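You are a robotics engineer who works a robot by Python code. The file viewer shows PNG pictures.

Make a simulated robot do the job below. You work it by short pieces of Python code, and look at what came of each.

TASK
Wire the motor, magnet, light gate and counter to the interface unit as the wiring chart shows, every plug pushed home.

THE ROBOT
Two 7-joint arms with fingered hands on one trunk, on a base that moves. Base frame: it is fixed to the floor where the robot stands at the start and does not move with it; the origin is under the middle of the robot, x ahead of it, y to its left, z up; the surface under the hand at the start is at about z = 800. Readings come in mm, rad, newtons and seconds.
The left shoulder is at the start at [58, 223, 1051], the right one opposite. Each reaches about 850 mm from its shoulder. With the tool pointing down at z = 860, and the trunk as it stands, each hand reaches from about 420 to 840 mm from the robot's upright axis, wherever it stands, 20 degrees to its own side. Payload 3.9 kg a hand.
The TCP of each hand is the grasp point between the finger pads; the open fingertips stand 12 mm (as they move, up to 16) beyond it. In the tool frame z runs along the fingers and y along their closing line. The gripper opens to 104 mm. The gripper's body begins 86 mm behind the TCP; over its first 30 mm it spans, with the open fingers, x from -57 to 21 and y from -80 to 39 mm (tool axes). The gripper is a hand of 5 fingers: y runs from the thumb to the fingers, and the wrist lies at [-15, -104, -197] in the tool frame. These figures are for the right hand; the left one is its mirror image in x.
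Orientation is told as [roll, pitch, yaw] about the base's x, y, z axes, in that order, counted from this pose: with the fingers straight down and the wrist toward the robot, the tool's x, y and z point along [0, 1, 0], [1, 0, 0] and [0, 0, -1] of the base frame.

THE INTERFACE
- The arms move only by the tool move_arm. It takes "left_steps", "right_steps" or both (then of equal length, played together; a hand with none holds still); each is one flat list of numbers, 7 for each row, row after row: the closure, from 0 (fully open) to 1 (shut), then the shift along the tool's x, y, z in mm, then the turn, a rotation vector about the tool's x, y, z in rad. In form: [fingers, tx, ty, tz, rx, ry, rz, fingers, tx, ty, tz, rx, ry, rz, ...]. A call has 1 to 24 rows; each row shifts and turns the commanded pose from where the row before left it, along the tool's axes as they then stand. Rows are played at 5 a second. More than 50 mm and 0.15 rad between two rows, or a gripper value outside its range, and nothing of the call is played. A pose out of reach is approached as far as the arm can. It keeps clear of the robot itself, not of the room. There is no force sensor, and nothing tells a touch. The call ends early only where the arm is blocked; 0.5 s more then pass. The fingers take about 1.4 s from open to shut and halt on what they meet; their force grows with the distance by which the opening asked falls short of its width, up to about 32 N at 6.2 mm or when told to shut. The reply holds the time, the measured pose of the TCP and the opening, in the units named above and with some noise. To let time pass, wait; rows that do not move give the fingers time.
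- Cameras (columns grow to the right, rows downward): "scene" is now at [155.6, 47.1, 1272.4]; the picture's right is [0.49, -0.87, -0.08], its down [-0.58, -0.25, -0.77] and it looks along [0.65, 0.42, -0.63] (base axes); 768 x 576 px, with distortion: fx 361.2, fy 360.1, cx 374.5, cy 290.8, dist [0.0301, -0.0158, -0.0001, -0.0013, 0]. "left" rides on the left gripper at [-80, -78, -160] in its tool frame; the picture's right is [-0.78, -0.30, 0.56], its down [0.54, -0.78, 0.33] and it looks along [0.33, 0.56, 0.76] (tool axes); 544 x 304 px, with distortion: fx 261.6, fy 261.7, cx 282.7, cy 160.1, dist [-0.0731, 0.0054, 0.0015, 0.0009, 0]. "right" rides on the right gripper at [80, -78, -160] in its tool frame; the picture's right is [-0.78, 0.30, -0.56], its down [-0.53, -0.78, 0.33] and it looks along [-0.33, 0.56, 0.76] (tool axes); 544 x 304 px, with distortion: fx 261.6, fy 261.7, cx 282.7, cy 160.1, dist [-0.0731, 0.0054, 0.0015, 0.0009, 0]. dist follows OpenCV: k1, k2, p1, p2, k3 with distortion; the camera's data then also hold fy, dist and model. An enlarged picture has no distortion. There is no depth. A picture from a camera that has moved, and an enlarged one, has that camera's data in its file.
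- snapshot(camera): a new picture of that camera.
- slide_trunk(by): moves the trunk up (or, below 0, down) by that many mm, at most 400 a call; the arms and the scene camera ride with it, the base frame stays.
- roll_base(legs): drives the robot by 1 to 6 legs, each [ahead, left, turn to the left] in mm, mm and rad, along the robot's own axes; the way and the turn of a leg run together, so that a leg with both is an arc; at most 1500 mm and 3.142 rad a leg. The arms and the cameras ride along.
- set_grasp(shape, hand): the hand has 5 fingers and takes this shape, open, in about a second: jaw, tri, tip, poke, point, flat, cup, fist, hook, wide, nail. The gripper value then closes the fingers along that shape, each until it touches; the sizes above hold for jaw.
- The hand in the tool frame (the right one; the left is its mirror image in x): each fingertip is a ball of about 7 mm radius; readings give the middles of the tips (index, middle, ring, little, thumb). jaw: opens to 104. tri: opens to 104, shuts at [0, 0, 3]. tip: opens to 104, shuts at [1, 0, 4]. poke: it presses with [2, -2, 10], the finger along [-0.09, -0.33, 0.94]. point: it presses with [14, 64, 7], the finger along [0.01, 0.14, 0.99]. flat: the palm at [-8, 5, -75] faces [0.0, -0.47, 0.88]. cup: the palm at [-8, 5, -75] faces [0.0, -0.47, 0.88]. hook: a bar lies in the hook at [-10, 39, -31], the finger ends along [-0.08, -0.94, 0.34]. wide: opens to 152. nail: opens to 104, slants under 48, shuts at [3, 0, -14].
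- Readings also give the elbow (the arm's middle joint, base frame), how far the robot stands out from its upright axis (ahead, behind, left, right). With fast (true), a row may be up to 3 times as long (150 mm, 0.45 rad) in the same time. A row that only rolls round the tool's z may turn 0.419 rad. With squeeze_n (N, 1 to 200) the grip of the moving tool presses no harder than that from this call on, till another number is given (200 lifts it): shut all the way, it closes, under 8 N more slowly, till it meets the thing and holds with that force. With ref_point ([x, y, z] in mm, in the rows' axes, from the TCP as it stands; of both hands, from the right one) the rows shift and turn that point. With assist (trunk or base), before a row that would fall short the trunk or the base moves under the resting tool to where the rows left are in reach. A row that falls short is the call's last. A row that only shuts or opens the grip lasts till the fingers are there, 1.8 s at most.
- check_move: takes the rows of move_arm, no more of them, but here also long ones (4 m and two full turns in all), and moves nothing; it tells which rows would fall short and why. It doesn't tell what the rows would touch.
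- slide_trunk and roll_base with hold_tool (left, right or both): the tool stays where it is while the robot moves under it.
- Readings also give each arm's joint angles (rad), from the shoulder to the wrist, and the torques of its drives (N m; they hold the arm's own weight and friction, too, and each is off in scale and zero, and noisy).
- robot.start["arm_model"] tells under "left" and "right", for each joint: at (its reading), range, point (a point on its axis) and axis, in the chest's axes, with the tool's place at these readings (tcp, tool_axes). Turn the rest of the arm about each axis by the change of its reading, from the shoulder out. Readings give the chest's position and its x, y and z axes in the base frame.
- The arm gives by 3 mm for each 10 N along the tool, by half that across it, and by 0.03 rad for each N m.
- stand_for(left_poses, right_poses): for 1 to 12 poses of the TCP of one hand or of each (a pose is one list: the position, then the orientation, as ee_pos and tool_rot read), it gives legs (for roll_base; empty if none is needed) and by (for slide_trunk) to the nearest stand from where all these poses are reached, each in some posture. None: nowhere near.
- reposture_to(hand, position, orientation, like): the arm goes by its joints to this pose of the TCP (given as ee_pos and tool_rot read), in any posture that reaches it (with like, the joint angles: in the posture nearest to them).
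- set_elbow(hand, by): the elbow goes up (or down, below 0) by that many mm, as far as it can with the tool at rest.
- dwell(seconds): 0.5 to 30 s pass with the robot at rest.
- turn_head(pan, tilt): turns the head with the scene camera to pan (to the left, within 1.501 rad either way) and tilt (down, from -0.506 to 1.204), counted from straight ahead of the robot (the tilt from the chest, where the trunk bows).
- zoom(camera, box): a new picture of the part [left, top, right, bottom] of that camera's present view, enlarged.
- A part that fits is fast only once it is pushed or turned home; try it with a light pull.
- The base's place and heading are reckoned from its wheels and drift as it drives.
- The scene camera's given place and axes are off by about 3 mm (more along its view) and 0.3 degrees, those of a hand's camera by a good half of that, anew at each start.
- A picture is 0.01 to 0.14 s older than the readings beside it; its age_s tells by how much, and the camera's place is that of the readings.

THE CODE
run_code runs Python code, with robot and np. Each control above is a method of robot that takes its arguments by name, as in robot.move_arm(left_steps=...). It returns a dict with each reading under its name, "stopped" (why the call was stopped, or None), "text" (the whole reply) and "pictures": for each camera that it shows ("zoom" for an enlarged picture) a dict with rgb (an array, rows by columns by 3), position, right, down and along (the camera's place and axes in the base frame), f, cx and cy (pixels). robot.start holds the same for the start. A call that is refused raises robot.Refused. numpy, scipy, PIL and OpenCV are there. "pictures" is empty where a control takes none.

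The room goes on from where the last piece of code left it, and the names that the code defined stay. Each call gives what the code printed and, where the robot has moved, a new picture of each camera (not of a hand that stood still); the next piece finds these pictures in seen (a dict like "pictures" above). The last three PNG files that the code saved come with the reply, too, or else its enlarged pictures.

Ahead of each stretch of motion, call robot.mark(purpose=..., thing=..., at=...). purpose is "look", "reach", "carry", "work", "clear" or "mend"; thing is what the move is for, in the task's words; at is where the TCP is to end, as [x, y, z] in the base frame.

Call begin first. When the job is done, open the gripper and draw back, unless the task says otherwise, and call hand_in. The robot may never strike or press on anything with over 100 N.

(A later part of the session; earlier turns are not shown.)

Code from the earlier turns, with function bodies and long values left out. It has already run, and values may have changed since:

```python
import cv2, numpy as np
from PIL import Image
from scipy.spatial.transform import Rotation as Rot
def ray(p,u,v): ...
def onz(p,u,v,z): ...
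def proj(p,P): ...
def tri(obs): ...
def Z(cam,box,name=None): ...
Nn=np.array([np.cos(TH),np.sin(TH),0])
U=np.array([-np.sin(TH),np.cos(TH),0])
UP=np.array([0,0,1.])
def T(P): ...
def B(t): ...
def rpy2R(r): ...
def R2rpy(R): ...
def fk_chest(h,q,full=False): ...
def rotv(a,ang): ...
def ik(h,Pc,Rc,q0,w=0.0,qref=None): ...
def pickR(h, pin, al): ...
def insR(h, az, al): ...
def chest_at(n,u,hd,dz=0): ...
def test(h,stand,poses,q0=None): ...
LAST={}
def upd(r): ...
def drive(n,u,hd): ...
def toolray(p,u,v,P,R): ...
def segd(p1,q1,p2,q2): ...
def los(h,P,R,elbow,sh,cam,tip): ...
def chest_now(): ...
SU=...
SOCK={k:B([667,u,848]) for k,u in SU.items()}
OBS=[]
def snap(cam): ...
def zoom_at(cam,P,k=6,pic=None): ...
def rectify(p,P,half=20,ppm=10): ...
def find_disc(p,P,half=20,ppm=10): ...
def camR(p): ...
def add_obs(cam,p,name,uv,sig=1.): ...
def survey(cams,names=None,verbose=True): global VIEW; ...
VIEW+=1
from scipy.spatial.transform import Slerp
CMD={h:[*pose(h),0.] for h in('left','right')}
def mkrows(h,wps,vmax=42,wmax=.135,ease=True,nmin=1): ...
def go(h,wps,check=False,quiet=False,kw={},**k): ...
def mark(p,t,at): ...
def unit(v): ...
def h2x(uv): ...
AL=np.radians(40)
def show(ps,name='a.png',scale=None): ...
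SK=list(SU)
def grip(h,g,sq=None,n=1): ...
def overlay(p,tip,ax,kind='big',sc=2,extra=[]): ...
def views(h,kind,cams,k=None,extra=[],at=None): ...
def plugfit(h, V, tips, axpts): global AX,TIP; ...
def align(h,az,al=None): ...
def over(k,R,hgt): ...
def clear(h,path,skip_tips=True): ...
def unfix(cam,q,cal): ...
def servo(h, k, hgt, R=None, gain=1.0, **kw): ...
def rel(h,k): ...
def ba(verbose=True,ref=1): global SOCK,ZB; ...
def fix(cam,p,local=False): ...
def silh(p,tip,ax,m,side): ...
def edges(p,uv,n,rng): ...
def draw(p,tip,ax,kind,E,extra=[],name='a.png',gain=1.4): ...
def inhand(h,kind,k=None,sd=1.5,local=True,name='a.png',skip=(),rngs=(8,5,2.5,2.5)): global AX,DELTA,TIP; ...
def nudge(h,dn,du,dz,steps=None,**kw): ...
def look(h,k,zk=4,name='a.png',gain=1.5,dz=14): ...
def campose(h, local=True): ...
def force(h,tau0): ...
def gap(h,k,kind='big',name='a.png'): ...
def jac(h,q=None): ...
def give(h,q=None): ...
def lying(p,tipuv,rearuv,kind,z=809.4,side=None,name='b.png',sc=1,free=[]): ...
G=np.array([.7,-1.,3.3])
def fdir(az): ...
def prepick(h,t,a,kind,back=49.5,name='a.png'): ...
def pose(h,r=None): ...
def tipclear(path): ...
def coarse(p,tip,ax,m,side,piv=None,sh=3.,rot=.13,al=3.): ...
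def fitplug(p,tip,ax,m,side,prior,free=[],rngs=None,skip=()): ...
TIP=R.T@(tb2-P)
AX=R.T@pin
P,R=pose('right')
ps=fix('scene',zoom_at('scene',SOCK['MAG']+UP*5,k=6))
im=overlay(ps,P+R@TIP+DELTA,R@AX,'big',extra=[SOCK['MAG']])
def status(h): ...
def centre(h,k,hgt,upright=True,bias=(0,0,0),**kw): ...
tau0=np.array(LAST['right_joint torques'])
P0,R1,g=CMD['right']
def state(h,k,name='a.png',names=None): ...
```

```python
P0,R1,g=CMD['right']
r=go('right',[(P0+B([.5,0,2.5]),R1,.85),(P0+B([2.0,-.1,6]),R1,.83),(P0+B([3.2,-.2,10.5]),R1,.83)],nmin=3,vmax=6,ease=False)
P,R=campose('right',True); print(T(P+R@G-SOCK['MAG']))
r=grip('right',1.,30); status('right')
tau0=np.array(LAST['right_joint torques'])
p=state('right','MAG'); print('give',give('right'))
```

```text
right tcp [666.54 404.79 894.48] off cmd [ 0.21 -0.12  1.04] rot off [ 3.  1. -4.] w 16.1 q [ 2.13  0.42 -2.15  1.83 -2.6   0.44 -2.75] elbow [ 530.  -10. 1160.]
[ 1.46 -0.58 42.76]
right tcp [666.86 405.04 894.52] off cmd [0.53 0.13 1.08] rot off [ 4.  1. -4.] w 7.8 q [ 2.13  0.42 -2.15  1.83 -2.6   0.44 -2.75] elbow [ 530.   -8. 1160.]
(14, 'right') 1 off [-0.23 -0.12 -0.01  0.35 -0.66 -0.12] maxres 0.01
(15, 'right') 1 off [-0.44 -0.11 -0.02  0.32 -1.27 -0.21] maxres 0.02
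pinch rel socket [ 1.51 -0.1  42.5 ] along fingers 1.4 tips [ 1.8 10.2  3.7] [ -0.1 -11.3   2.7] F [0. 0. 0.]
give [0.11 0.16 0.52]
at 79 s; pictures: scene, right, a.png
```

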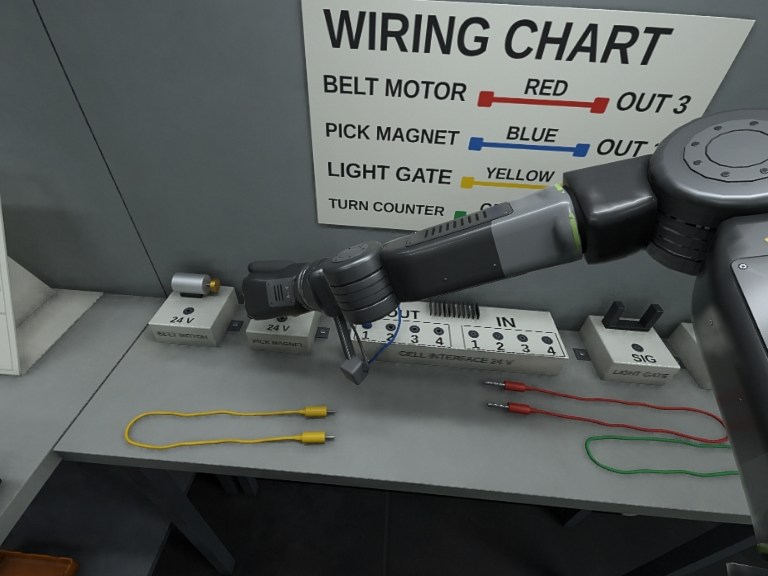

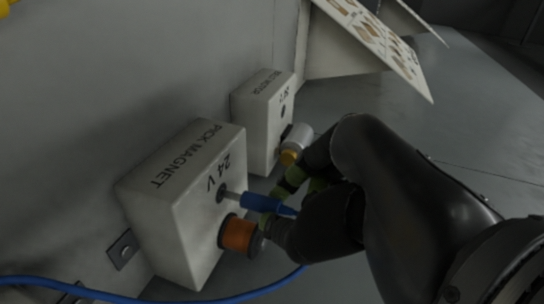

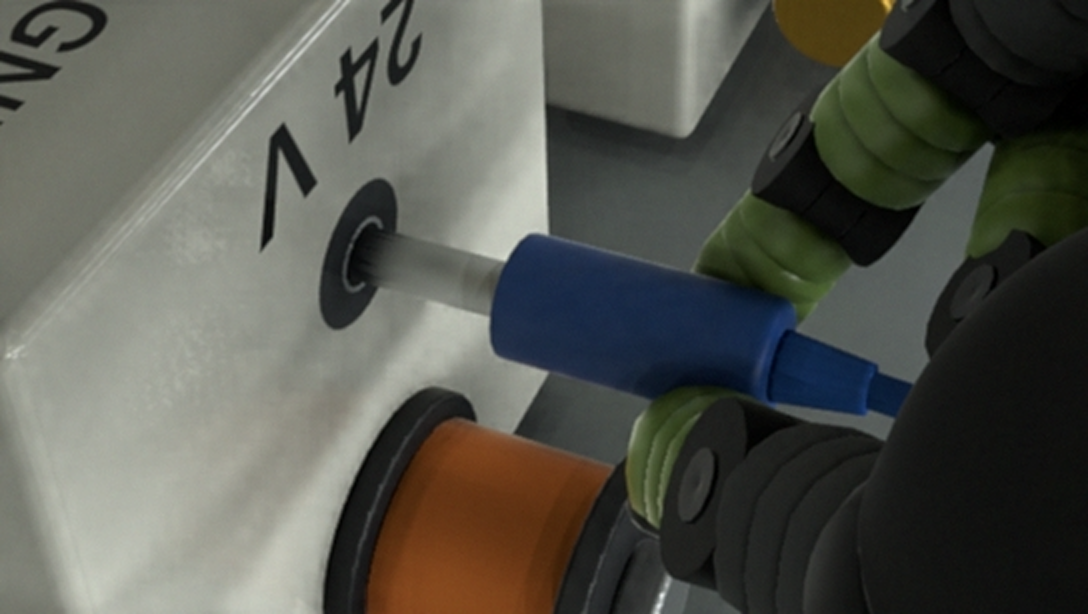

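```python
P0,R1,g=CMD['right']; PN=P0.copy()
r=go('right',[(P0+B([-1.2,-2.5,-7.5]),R1,1.),(P0+B([-1.2,-2.5,-17]),R1,1.)],vmax=2.5,ease=False)
p=state('right','MAG')
```

```text
right tcp [666.91 402.84 884.92] off cmd [1.78 0.43 8.48] rot off [16. -5. -4.] w 7.9 q [ 2.08  0.44 -2.12  1.84 -2.66  0.46 -2.74] elbow [ 535.  -14. 1147.]
(15, 'right') 1 off [-0.46 -0.11 -0.02  0.33 -1.32 -0.22] maxres 0.02
(16, 'right') 1 off [ 0.14  0.04  0.   -0.13  0.41  0.08] maxres 0.01
pinch rel socket [ 1.59 -0.13 35.22] along fingers 1.5 tips [ 0.9 11.5  3.5] [-2.  -8.8  1.9] F [ -3.58  -2.89 -13.43]
at 81 s; pictures: scene, right, a.png
```

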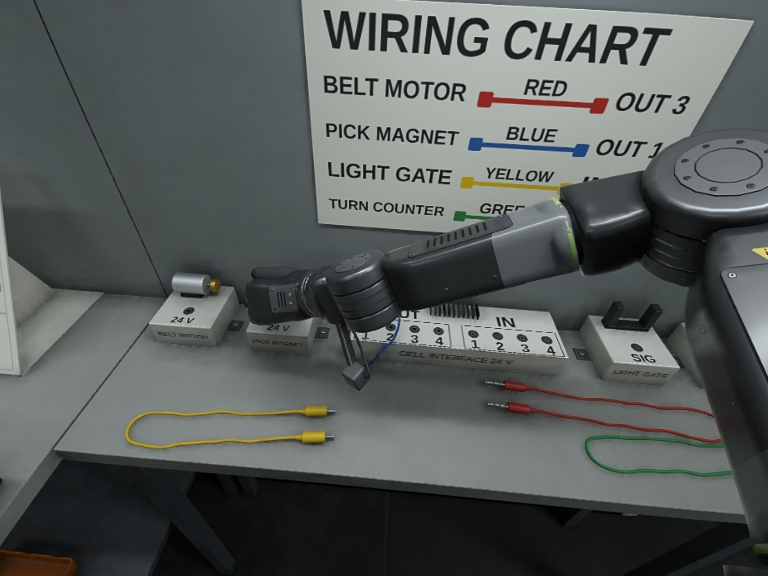

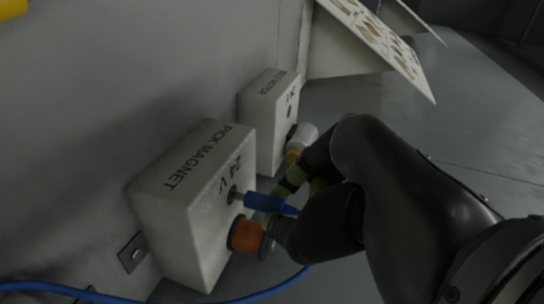

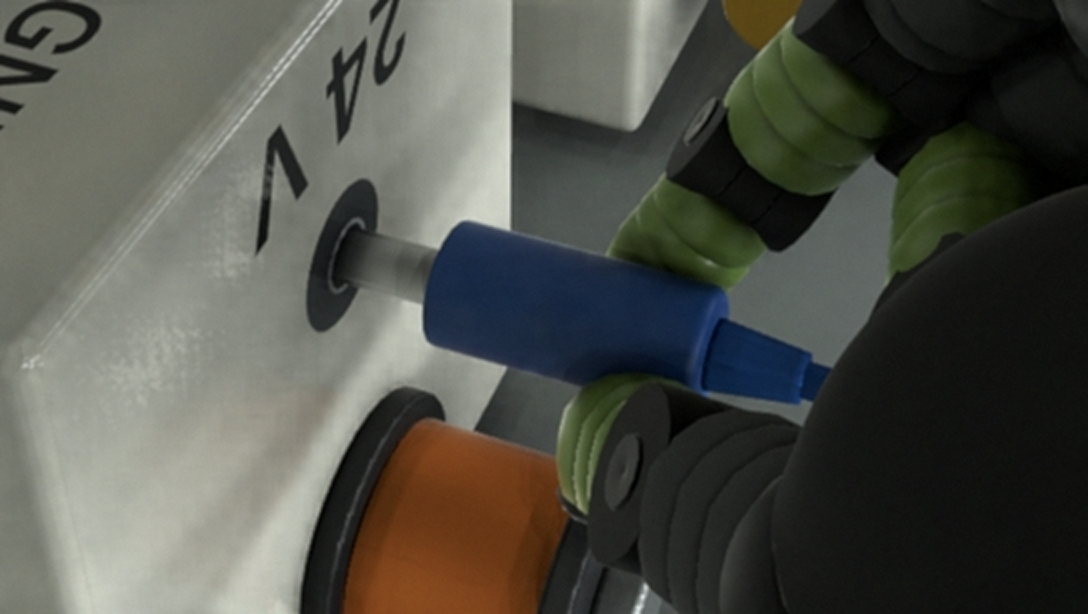

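```python
r=go('right',[(PN+B([-.6,-1.5,-19.5]),R1,1.),(PN+B([-.8,-1.6,-31]),R1,1.)],vmax=2.5,ease=False)
p=state('right','MAG')
```

```text
right tcp [667.58 405.73 872.7 ] off cmd [ 2.05  2.42 10.26] rot off [18. -1. -4.] w 8.2 q [ 2.04  0.44 -2.11  1.82 -2.69  0.47 -2.73] elbow [ 540.  -10. 1133.]
(16, 'right') 1 off [ 0.2   0.01 -0.   -0.01  0.58  0.1 ] maxres 0.01
(17, 'right') 1 off [-0.54  0.3   0.08 -0.9  -1.53 -0.18] maxres 0.02
pinch rel socket [ 2.7   2.17 22.1 ] along fingers 3.2 tips [ 0.9 11.5  3.5] [-2.  -8.8  1.9] F [ -2.31  -0.1  -13.28]
at 82 s; pictures: scene, right, a.png
```

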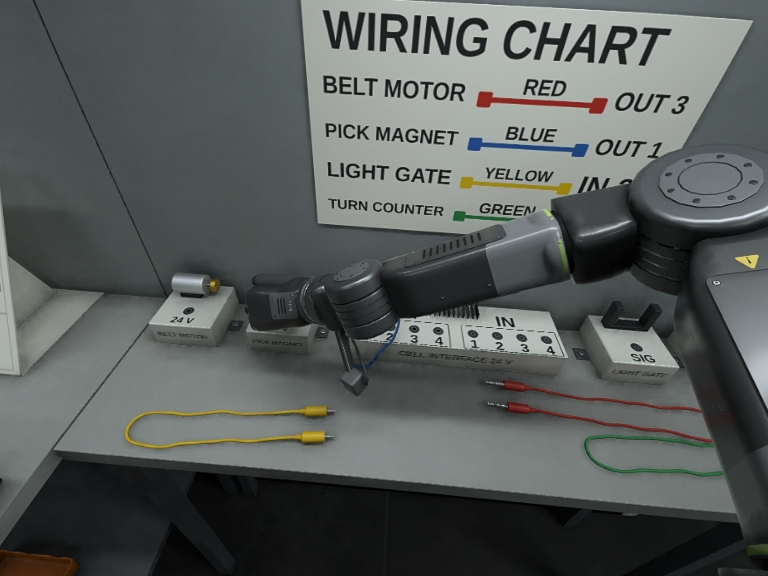

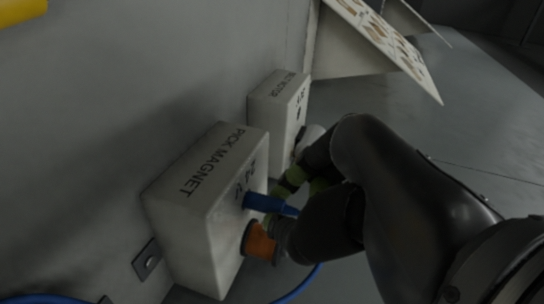

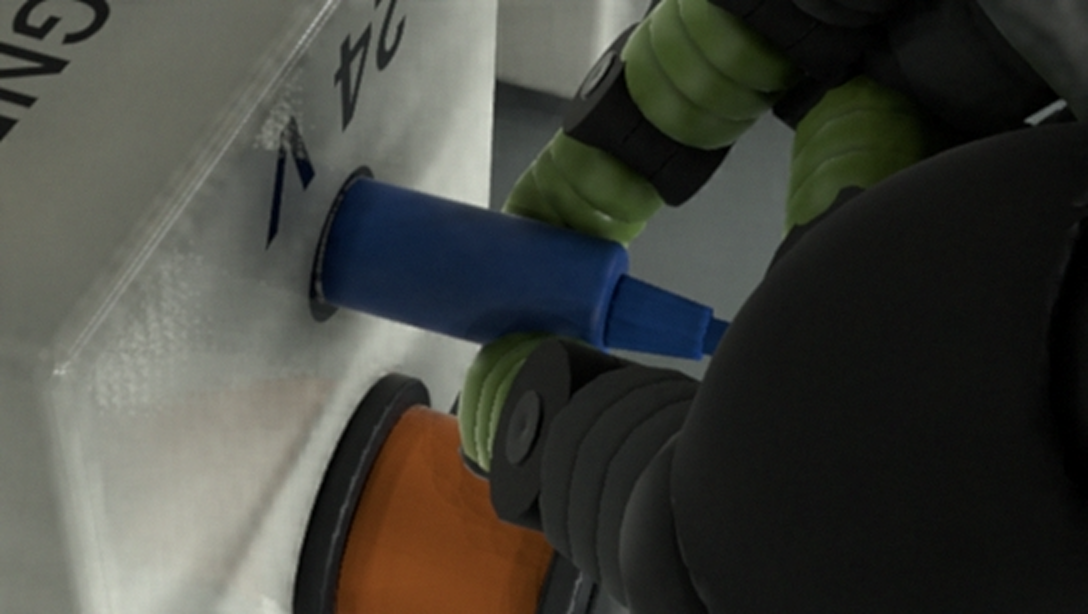

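```python
r=go('right',[(PN+B([-1.2,-2.3,-34]),R1,1.)],vmax=2,ease=False)
p=state('right','MAG',name='a.png')
r=go('right',[(PN+B([.3,.6,-17]),R1,1.)],vmax=4,ease=False)
p=state('right','MAG',name='b.png')
```

```text
right tcp [667.46 404.67 872.01] off cmd [ 2.33  2.06 12.57] rot off [21. -5. -8.] w 8.3 q [ 2.03  0.44 -2.1   1.83 -2.71  0.48 -2.73] elbow [ 541.  -14. 1132.]
(17, 'right') 1 off [-0.5   0.31  0.08 -0.93 -1.44 -0.17] maxres 0.02
(18, 'right') 1 off [-0.31 -0.1  -0.    0.3  -0.88 -0.17] maxres 0.01
pinch rel socket [ 2.04  1.89 21.51] along fingers 2.5 tips [ 0.9 11.5  3.5] [-2.  -8.1  2.1] F [ -4.93  -0.86 -17.47]
right tcp [668.49 404.63 873.64] off cmd [ 1.86 -0.88 -2.79] rot off [ 5.  2. -8.] w 8.2 q [ 2.07  0.43 -2.12  1.83 -2.66  0.46 -2.74] elbow [ 537.   -6. 1140.]
(18, 'right') 1 off [-0.31 -0.07  0.    0.21 -0.87 -0.16] maxres 0.01
(19, 'right') 1 off [-0.05 -0.3  -0.05  0.88 -0.12 -0.07] maxres 0.01
pinch rel socket [ 2.43  1.54 22.68] along fingers 2.8 tips [ 1.2 11.6  3.7] [-0.6 -9.1  2. ] F [-3.84 -0.12  3.09]
at 84 s; pictures: scene, a.png, b.png
```

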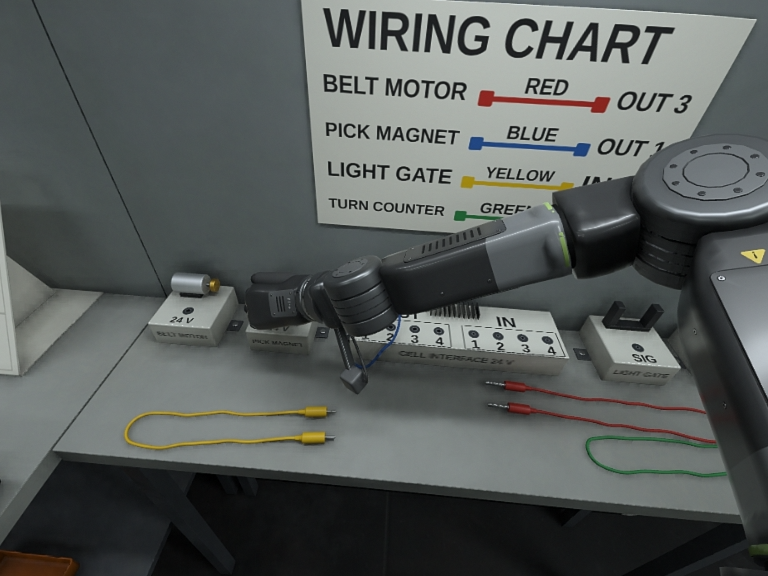

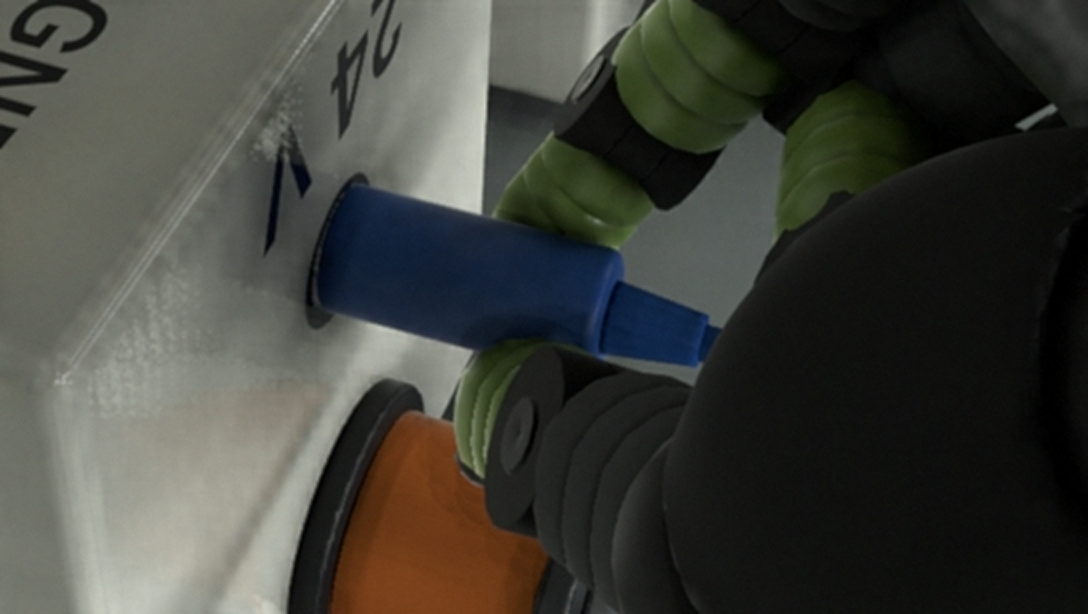

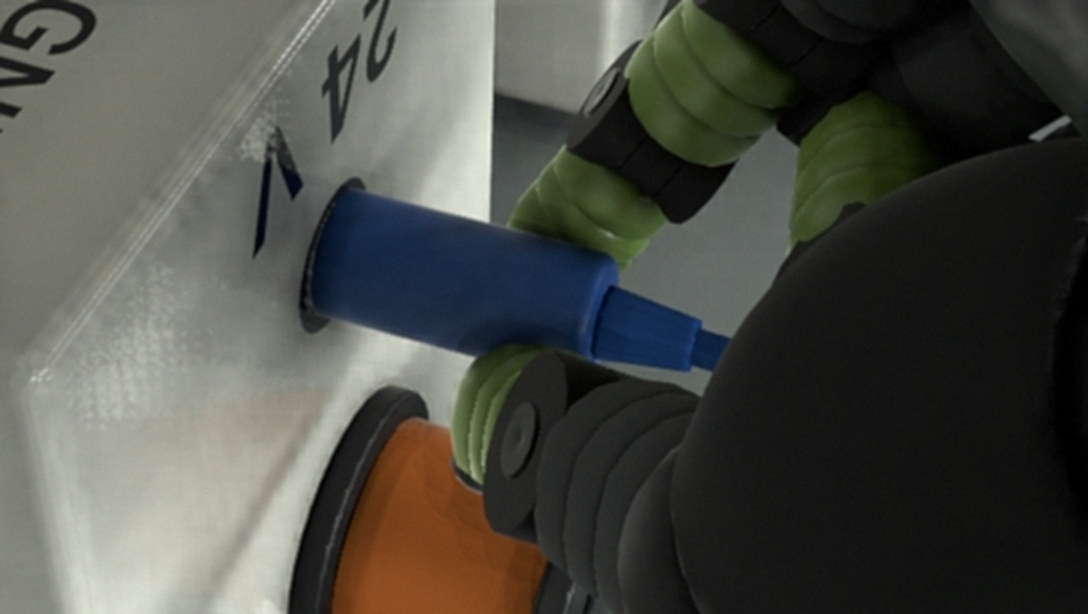

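```python
pb=fix('scene',Z('scene',[465,350,593,446]))
tr1,pr1=lying(pb,(*proj(pb,B([602,76,809.4])),),(*proj(pb,B([598,8,809.4])),),'big',name='a.png')
tr2,pr2=lying(pb,(*proj(pb,B([564.5,78,809.4])),),(*proj(pb,B([560.5,10,809.4])),),'big',name='b.png')
C,CA=chest_now()
for k in ('OUT3','MOT'):
  for az in (.5,.3,.1,-.1,-.3):
    Ri=insR('right',az,AL); 
    for hz in (58,22):
        Pp=SOCK[k]+UP*hz-Ri@G
        q_,e,m=ik('right',CA.T@(Pp-C),CA.T@Ri,[2,0,-2,1.5,-2.4,.8,-2.4],w=0.3)
        print(k,az,hz,f'err {e:.0f} m {m:.2f}',q_)
```

```text
tip [601.1   73.39 809.4 ] dir [ 0.08  1.   -0.  ] {0: (16, -0.37), 1: (10, -0.18), 2: (3, -0.59), 3: (5, -1.91), 4: (5, 0.39)} 
tip [562.96  75.8  809.4 ] dir [ 0.07  1.   -0.  ] {0: (15, -0.44), 1: (10, -0.18), 2: (3, 0.0), 3: (5, -0.99), 4: (5, 0.47)} 
OUT3 0.5 58 err 175 m 0.00 [ 2.69  0.95 -2.57  2.07 -2.86 -0.23 -2.71]
OUT3 0.5 22 err 100 m 0.00 [ 2.5   0.98 -2.57  2.03 -2.86 -0.18 -2.83]
OUT3 0.3 58 err 104 m 0.00 [ 2.64  0.96 -2.57  2.16 -2.51  0.08 -3.  ]
OUT3 0.3 22 err 1 m 0.00 [ 2.43  1.02 -2.57  2.13 -2.66  0.13 -2.98]
OUT3 0.1 58 err 0 m 0.00 [ 2.4   1.05 -2.37  2.23 -2.48  0.45 -3.  ]
OUT3 0.1 22 err 0 m 0.00 [ 2.17  1.1  -2.23  2.22 -2.61  0.49 -3.  ]
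OUT3 -0.1 58 err 0 m 0.07 [ 2.09  1.06 -1.99  2.28 -2.52  0.82 -2.93]
OUT3 -0.1 22 err 0 m 0.12 [ 1.94  1.06 -1.96  2.27 -2.67  0.82 -2.88]
OUT3 -0.3 58 err 0 m 0.23 [ 2.05  0.95 -1.94  2.29 -2.58  1.09 -2.72]
OUT3 -0.3 22 err 0 m 0.15 [ 1.93  0.95 -1.95  2.28 -2.71  1.09 -2.67]
MOT 0.5 58 err 0 m 0.18 [ 2.22 -0.1  -2.39  1.26 -2.46 -0.05 -2.54]
MOT 0.5 22 err 0 m 0.24 [ 2.11 -0.08 -2.33  1.25 -2.48  0.01 -2.64]
MOT 0.3 58 err 0 m 0.23 [ 2.19 -0.11 -2.27  1.3  -2.19  0.25 -2.77]
MOT 0.3 22 err 0 m 0.27 [ 2.07 -0.08 -2.21  1.29 -2.34  0.31 -2.74]
MOT 0.1 58 err 0 m 0.21 [ 2.08 -0.1  -2.08  1.28 -2.22  0.58 -2.79]
MOT 0.1 22 err 0 m 0.28 [ 2.   -0.11 -2.08  1.27 -2.34  0.59 -2.73]
MOT -0.1 58 err 0 m 0.23 [ 2.02 -0.17 -1.99  1.21 -2.25  0.83 -2.74]
MOT -0.1 22 err 0 m 0.23 [ 1.94 -0.18 -2.01  1.2  -2.34  0.82 -2.68]
MOT -0.3 58 err 0 m 0.14 [ 1.97 -0.26 -1.93  1.08 -2.25  1.03 -2.69]
MOT -0.3 22 err 0 m 0.13 [ 1.89 -0.27 -1.96  1.07 -2.33  1.02 -2.64]
at 84 s; pictures: a.png, b.png
```

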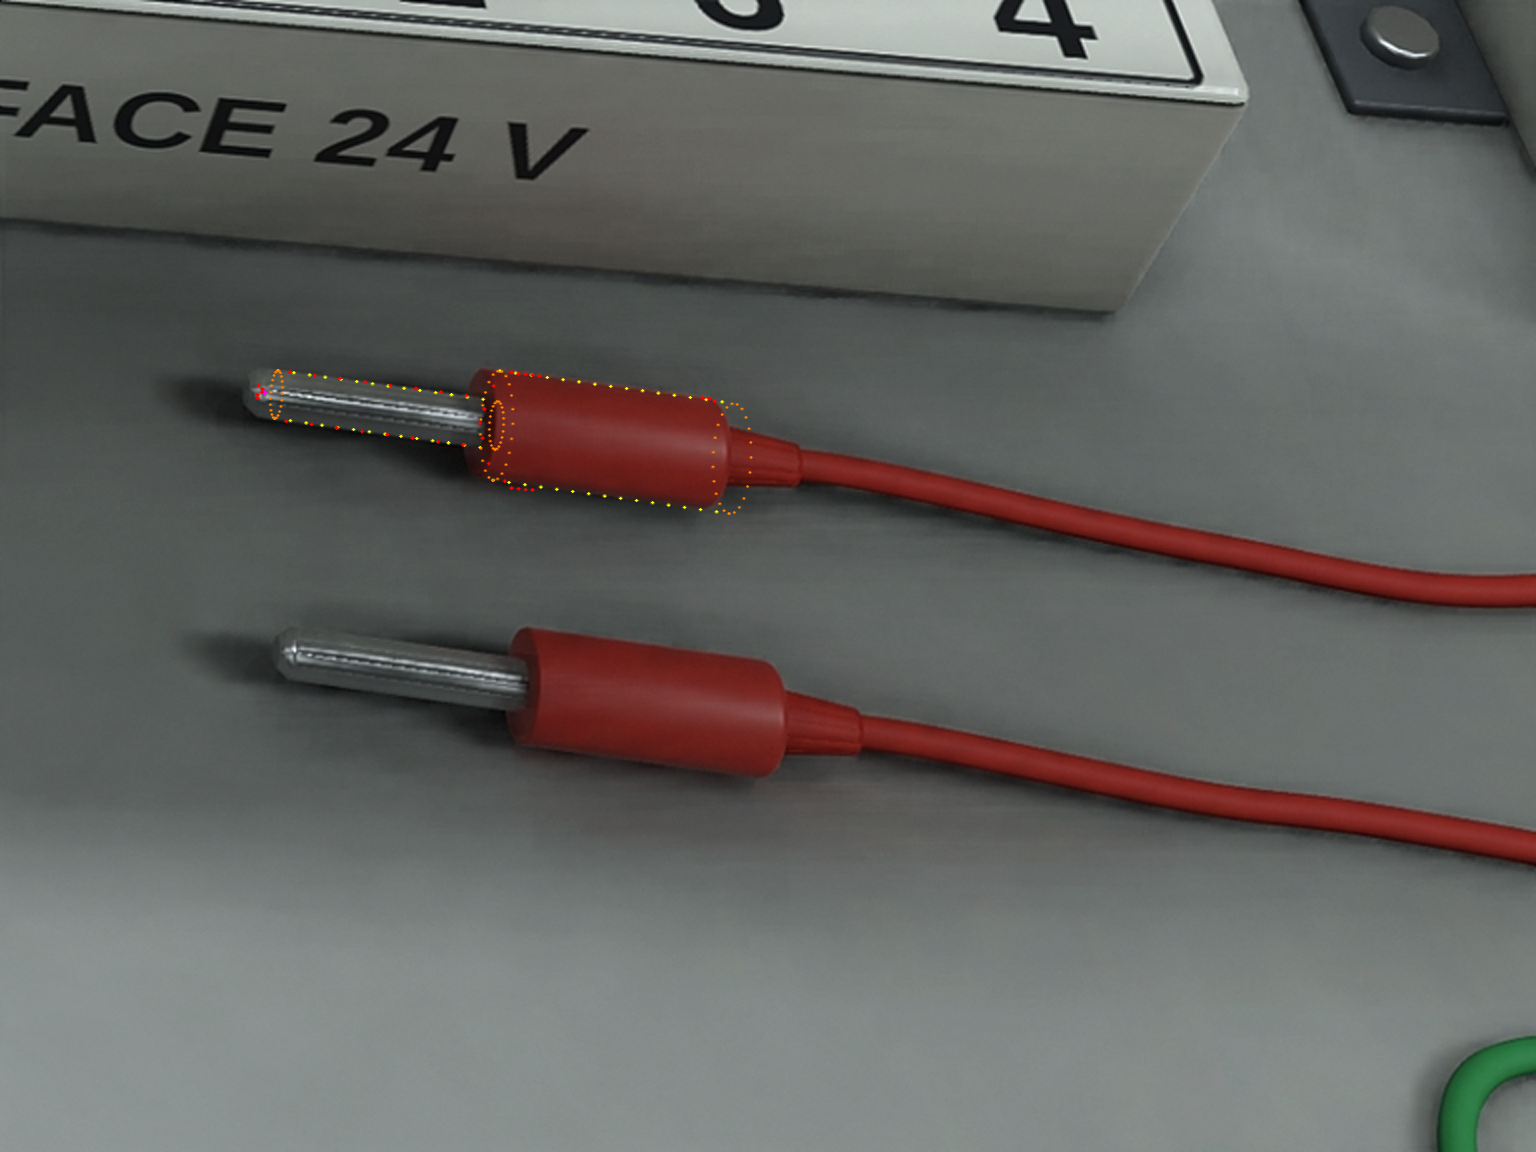

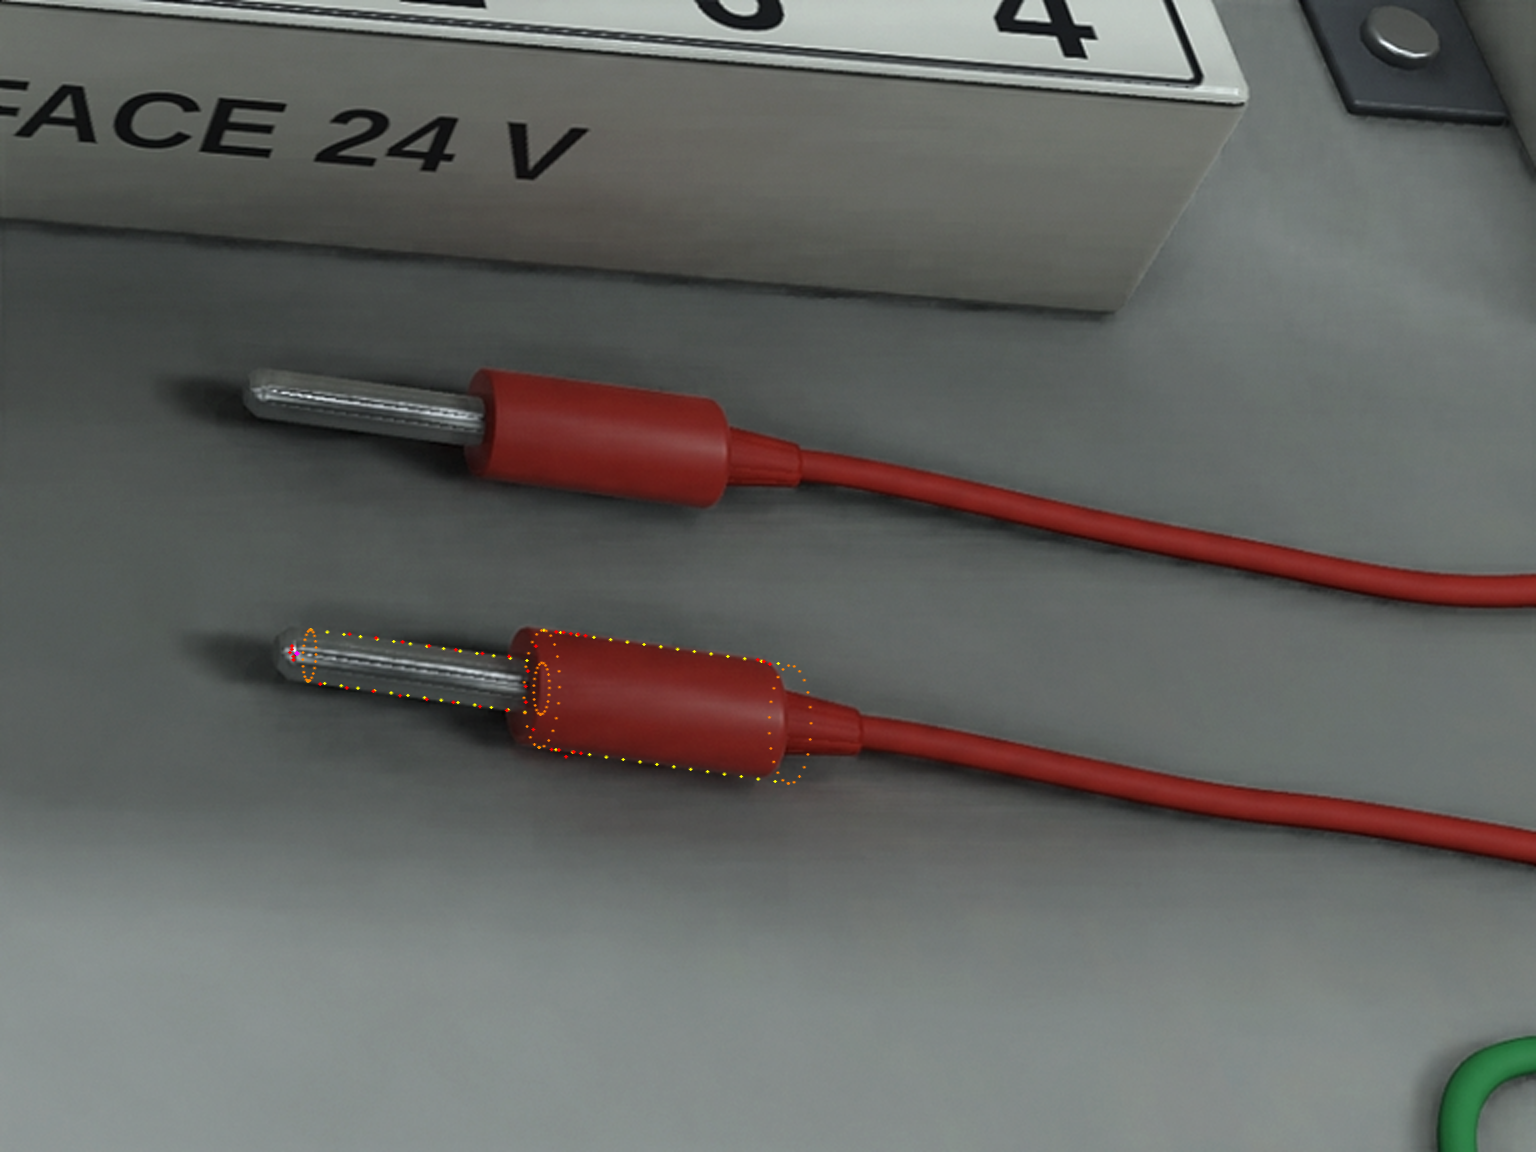

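```python
tr1=tr1+pr1*2.3; tr2=tr2+pr2*2.3
cen=tr2-pr2*48; Rp=pickR('right',pr2,AL); tgt=cen-Rp@G
P0,R0_,_=CMD['right']
mark('clear','blue lead, second plug',P0-fdir(.3)*50)
r=go('right',[(P0-UP*3,R0_,.78)],quiet=True); r=grip('right',.78)
P0=CMD['right'][0]; sl=Slerp([0,1],Rot.from_matrix([R0_,Rp]))
back=P0-fdir(.3)*50+UP*12
wp=[(back,R0_,.76),(B([555,340,905]),sl(.25).as_matrix(),.76),(B([548,170,895]),sl(.75).as_matrix(),.76),(tgt+UP*45-Nn*3+U*8,sl(.98).as_matrix(),.77),(tgt+UP*8,Rp,.77)]
rows,path=mkrows('right',wp,vmax=38,wmax=.135); print(len(rows),clear('right',path[1:-2]))
rc=robot.check_move(right_steps=[float(x) for x in rows[:24].ravel()]); print(rc['text'][:300])
if 'every row is in reach' in rc['text']:
    mark('reach','red lead, first plug',tgt)
    r=go('right',wp,vmax=38,wmax=.135)
    tr2,pr2,d=prepick('right',tr2,pr2,'big',back=48)
```

```text
21 (30.0, 0, 0, (633.5, 733, 355, 455, 0, 848.6))
right hand would fall short: row 12, 13, 14, 16 (row 12: joint 4 at its end (1 is at the shoulder); short by 19.0 mm and 0.122 rad; another posture of the arm reaches the last pose; with assist the robot looks for a place from which the rows are in reach)
right fingertips at the last pose, as now be
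at 86 s; pictures: scene, right
```

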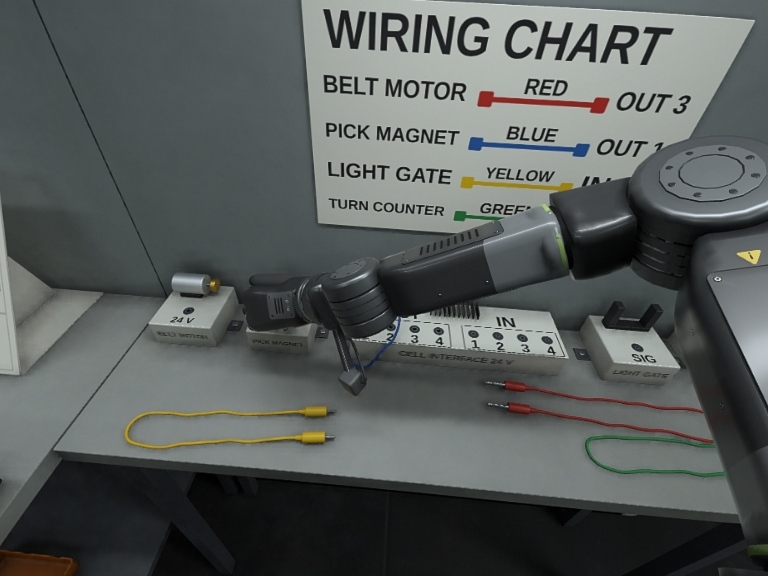

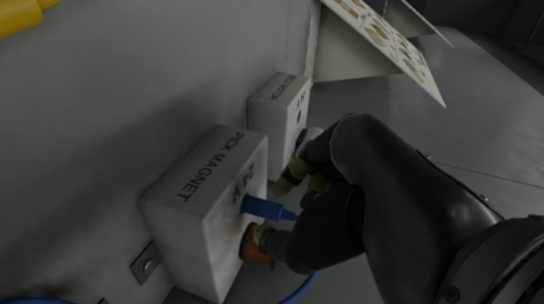

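```python
def tryplan(h,wp,**k):
    rows,path=mkrows(h,wp,**k); t=robot.check_move(**{h+'_steps':[float(x) for x in rows[:24].ravel()]})['text']; ok='every row is in reach' in t
    print(len(rows),'rows',clear(h,path[1:-2]) if len(path)>3 else '','' if ok else t.split('\n')[0]); return ok
wp=[(back,R0_,.76),(B([565,360,900]),sl(.5).as_matrix(),.76),(B([565,230,880]),sl(.97).as_matrix(),.76),(B([562,100,862]),Rp,.76),(tgt+UP*40-Nn*2+U*8,Rp,.77),(tgt+UP*8,Rp,.77)]
if tryplan('right',wp,vmax=40,wmax=.14):
    mark('reach','red lead, first plug',tgt)
    r=go('right',wp,vmax=40,wmax=.14)
    tr2,pr2,d=prepick('right',tr2,pr2,'big',back=48)
```

```text
25 rows (29.6, 0, 0, (633.5, 733, 355, 455, 0, 848.6)) right hand would fall short: row 20 (row 20: joint 4 at its end (1 is at the shoulder); short by 13.0 mm and 0.0 rad; another posture of the arm reaches the last pose; with assist the robot looks for a place from which the rows are in reach)
at 86 s; pictures: scene
```

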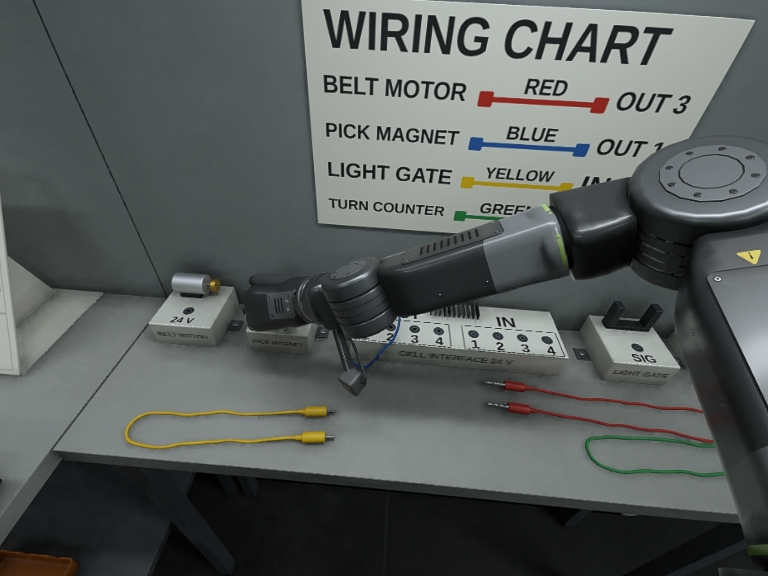

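```python
wp=[(back,R0_,.76),(B([568,360,895]),sl(.5).as_matrix(),.76),(B([572,240,872]),sl(.97).as_matrix(),.76),(B([590,125,858]),Rp,.76),(tgt+UP*32+Nn*6+U*14,Rp,.77),(tgt+UP*8,Rp,.77)]
if tryplan('right',wp,vmax=42,wmax=.14):
    mark('reach','red lead, first plug',tgt)
    r=go('right',wp,vmax=42,wmax=.14)
    tr2,pr2,d=prepick('right',tr2,pr2,'big',back=48)
```

```text
25 rows (19.0, 19, 3, (630, 733, -60, 305, 0, 848.6)) 
right tcp [559.05  28.5  820.53] off cmd [-1.36  1.    1.04] rot off [3. 2. 2.] w 24.9 q [ 1.36  1.86 -1.64  2.4  -2.44  0.36 -1.45] elbow [ 253. -309. 1078.]
plug tip [563.8   76.31 809.55] dir [0.07 1.   0.  ] {0: (15, -0.22), 1: (10, -0.08), 2: (4, -0.09), 3: (5, -0.12), 4: (7, 0.08), 5: (4, 0.04)}
grasp point - pinch [ 2.32 -2.82 -8.95]
at 92 s; pictures: scene, right, a.png
```

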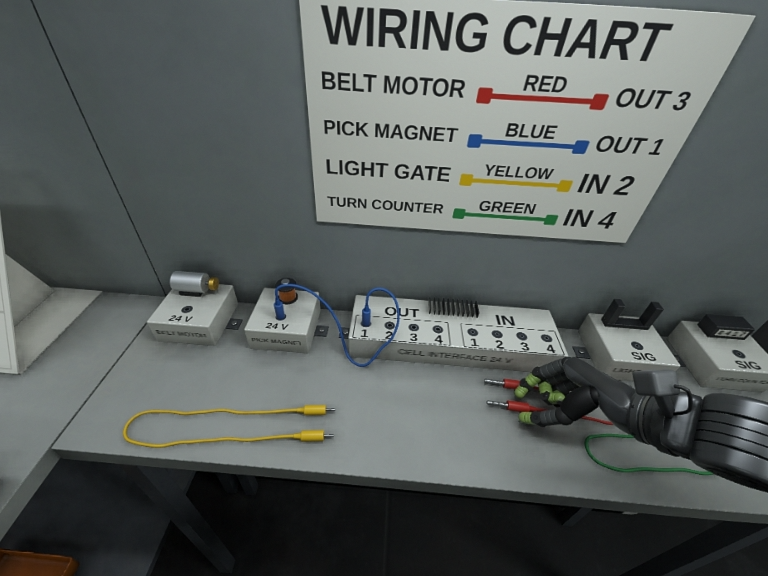

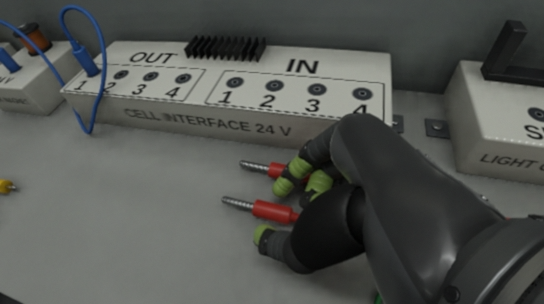

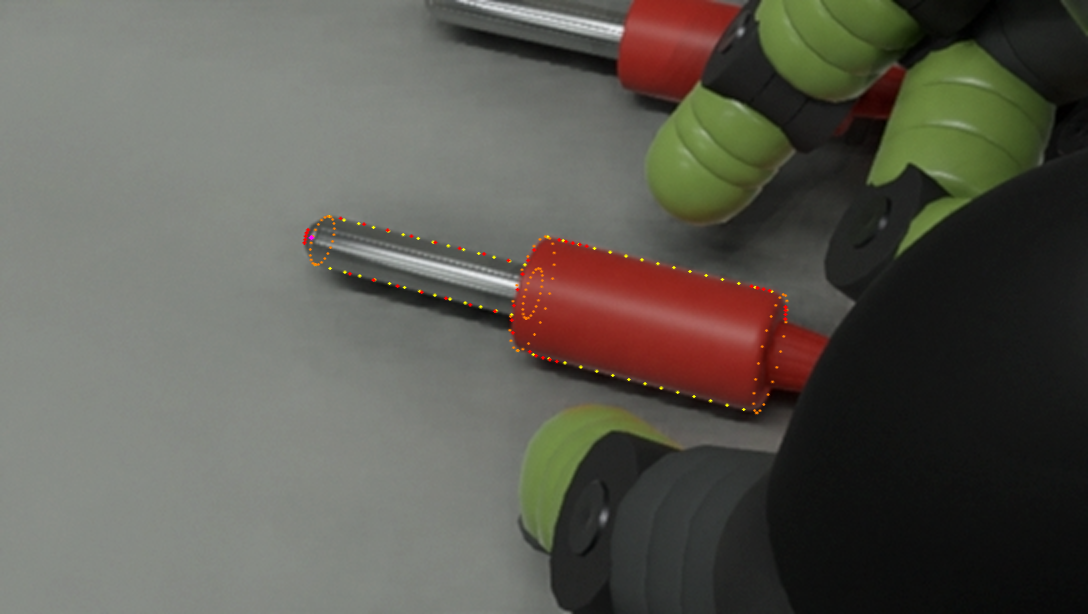

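```python
survey(['right','scene'],verbose=False); ba()
def takeit(h,t,a,kind,d,press=2.7,sq=8):
    global TIP,AX,tau0
    d=T(d); tau0=np.array(LAST[h+'_joint torques'])
    nudge(h,d[0]*.9,d[1]*.9,d[2]-press,steps=.45,vmax=5,ease=False,quiet=True)
    P,R=pose(h); print('pinch',T(P+R@(G*[1 if h=='right' else -1,1,1])),'F',force(h,tau0))
    grip(h,1.,sq); status(h); print(LAST[h+'_fingertips'])
    P,R=pose(h); TIP=R.T@(t-P); AX=R.T@a
    inhand(h,kind,sd=2,name='b.png')
takeit('right',tr2,pr2,'big',d)
Ri=align('right',-.1); Pt=over('OUT3',Ri,10)
P0,R1,_=CMD['right']; sl=Slerp([0,1],Rot.from_matrix([R1,Ri]))
wp=[(P0+B([4,3,30]),R1,1.),(B([600,70,885]),sl(.2).as_matrix(),1.),(B([640,140,922]),sl(.7).as_matrix(),1.),(Pt+UP*9,Ri,1.),(Pt,Ri,1.)]
ok=tryplan('right',wp,vmax=20,wmax=.13); print(tipclear(mkrows('right',wp,vmax=20,wmax=.13)[1][2:-3]))
```

```text
scene [ 0.33 -0.8  -6.21 -1.53 -2.64  1.52] sd [0.59 1.15 0.7  1.88 0.85 0.67]
right [ 1.7  -0.53 -2.43 -0.42  0.04 -0.21] sd [0.36 0.25 0.58 0.81 0.64 0.73]
left [ 1.47  0.49  2.44 -0.57  1.47  1.53] sd [1.09 1.   0.93 1.84 2.01 1.31]
row [665.19   8.89 848.65] [0.38 0.78 0.47] u [ 559.75  405.11  265.3   226.38  187.4   148.46   92.55   53.58   14.7   -24.27 -164.3  -319.18]
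(17, 'right') 1 off [-0.5   0.33  0.08 -0.98 -1.42 -0.16] maxres 0.02
(18, 'right') 1 off [-0.3  -0.09  0.    0.26 -0.86 -0.16] maxres 0.01
(19, 'right') 1 off [-0.04 -0.31 -0.05  0.92 -0.11 -0.07] maxres 0.01
(20, 'right') 8 off [-0.35  0.28  0.35 -0.44 -1.16  1.2 ] maxres 0.04
(20, 'scene') 12 off [ 0.11 -0.02  0.04  0.07  0.11  0.2 ] maxres 0.07
pinch [560.32  27.59 809.12] F [ -1.12   0.77 -10.99]
right tcp [562.88  25.99 810.79] off cmd [0.37 1.02 2.94] rot off [11. -7.  2.] w 10.2 q [ 1.38  1.84 -1.69  2.37 -2.5   0.33 -1.42] elbow [ 258. -309. 1074.]
[[0.8, 15.8, 5.0], [-8.7, -4.6, -46.6], [-25.1, -6.9, -56.1], [-37.0, -7.7, -61.9], [2.5, -14.1, 4.4]]
TIP [36.31 -0.17 35.16] slant 40.4 side 0.0 tip to pinch 46.1 axis off pinch [-0.46 -1.04  0.54] {0: (15, -0.44), 1: (10, 0.09), 2: (4, -0.32), 3: (5, 0.01), 4: (7, 0.11), 5: (4, 0.14)}
20 rows (24.7, 0, 0, (445, 740, -402, 640, 0, 802.4)) 
(22.4, 14, (630, 733, -60, 305, 0, 848.6))
at 94 s; pictures: scene, right, b.png
```

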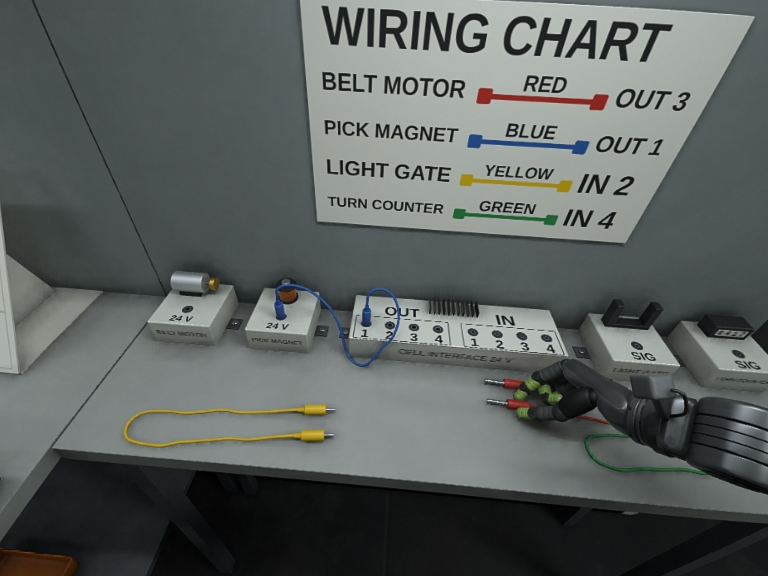

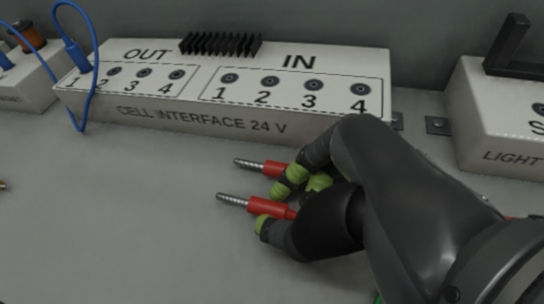

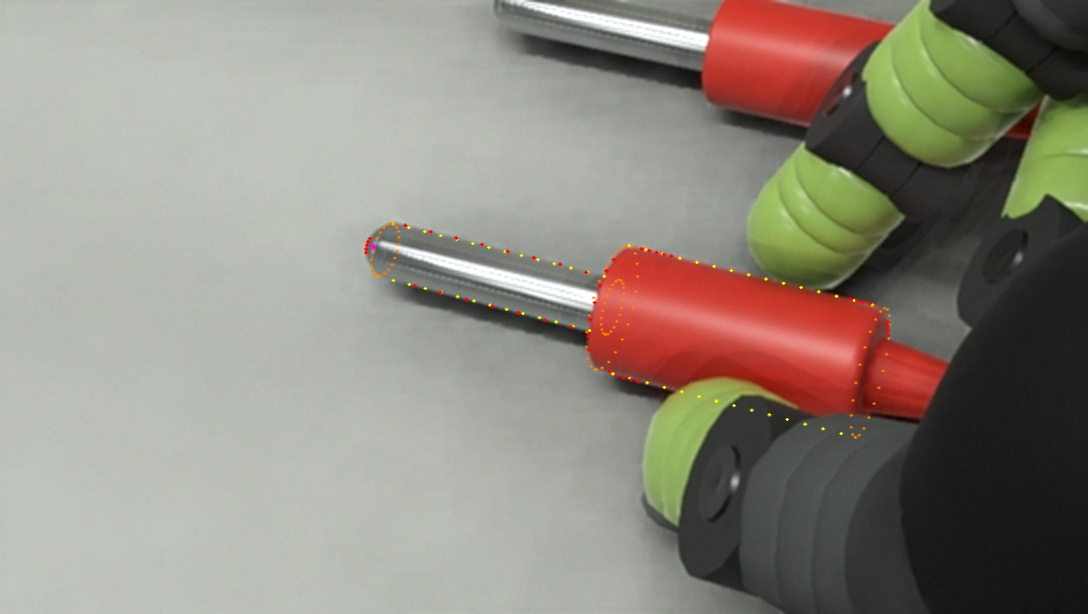

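```python
mark('carry','red lead, first plug to OUT 3',Pt)
P0,R1,_=CMD['right']
r=go('right',[(P0+UP*2,R1,1.)],nmin=2,ease=False); print(LAST['right_fingertips'])
r=go('right',[(P0+UP*4,R1,1.),(P0+B([3,2,24]),R1,1.)],vmax=6,ease=False); print(LAST['right_fingertips'])
inhand('right','big',sd=3)
```

```text
right tcp [563.76  25.51 811.95] off cmd [1.25 0.55 2.1 ] rot off [ 8. -3.  3.] w 5.1 q [ 1.37  1.84 -1.68  2.37 -2.48  0.33 -1.43] elbow [ 260. -307. 1071.]
[[1.2, 11.2, 4.8], [-7.9, -2.5, -52.9], [-24.9, -7.3, -60.3], [-35.5, -7.7, -67.3], [1.5, -10.6, 3.0]]
right tcp [566.39  27.78 832.51] off cmd [0.88 0.81 0.66] rot off [2. 1. 2.] w 6.9 q [ 1.31  1.86 -1.55  2.39 -2.33  0.37 -1.52] elbow [ 256. -309. 1081.]
[[0.9, 13.2, 4.9], [-7.5, -3.2, -55.4], [-24.5, -4.7, -62.7], [-36.0, -7.2, -67.5], [0.7, -11.2, 3.0]]
TIP [35.94 -1.94 33.94] slant 40.2 side -1.7 tip to pinch 46.3 axis off pinch [-0.17 -1.61  0.14] {0: (16, -0.1), 1: (10, -0.1), 2: (4, -0.23), 3: (5, -0.03), 4: (7, 0.0), 5: (4, 0.03)}
at 97 s; pictures: scene, right, a.png
```

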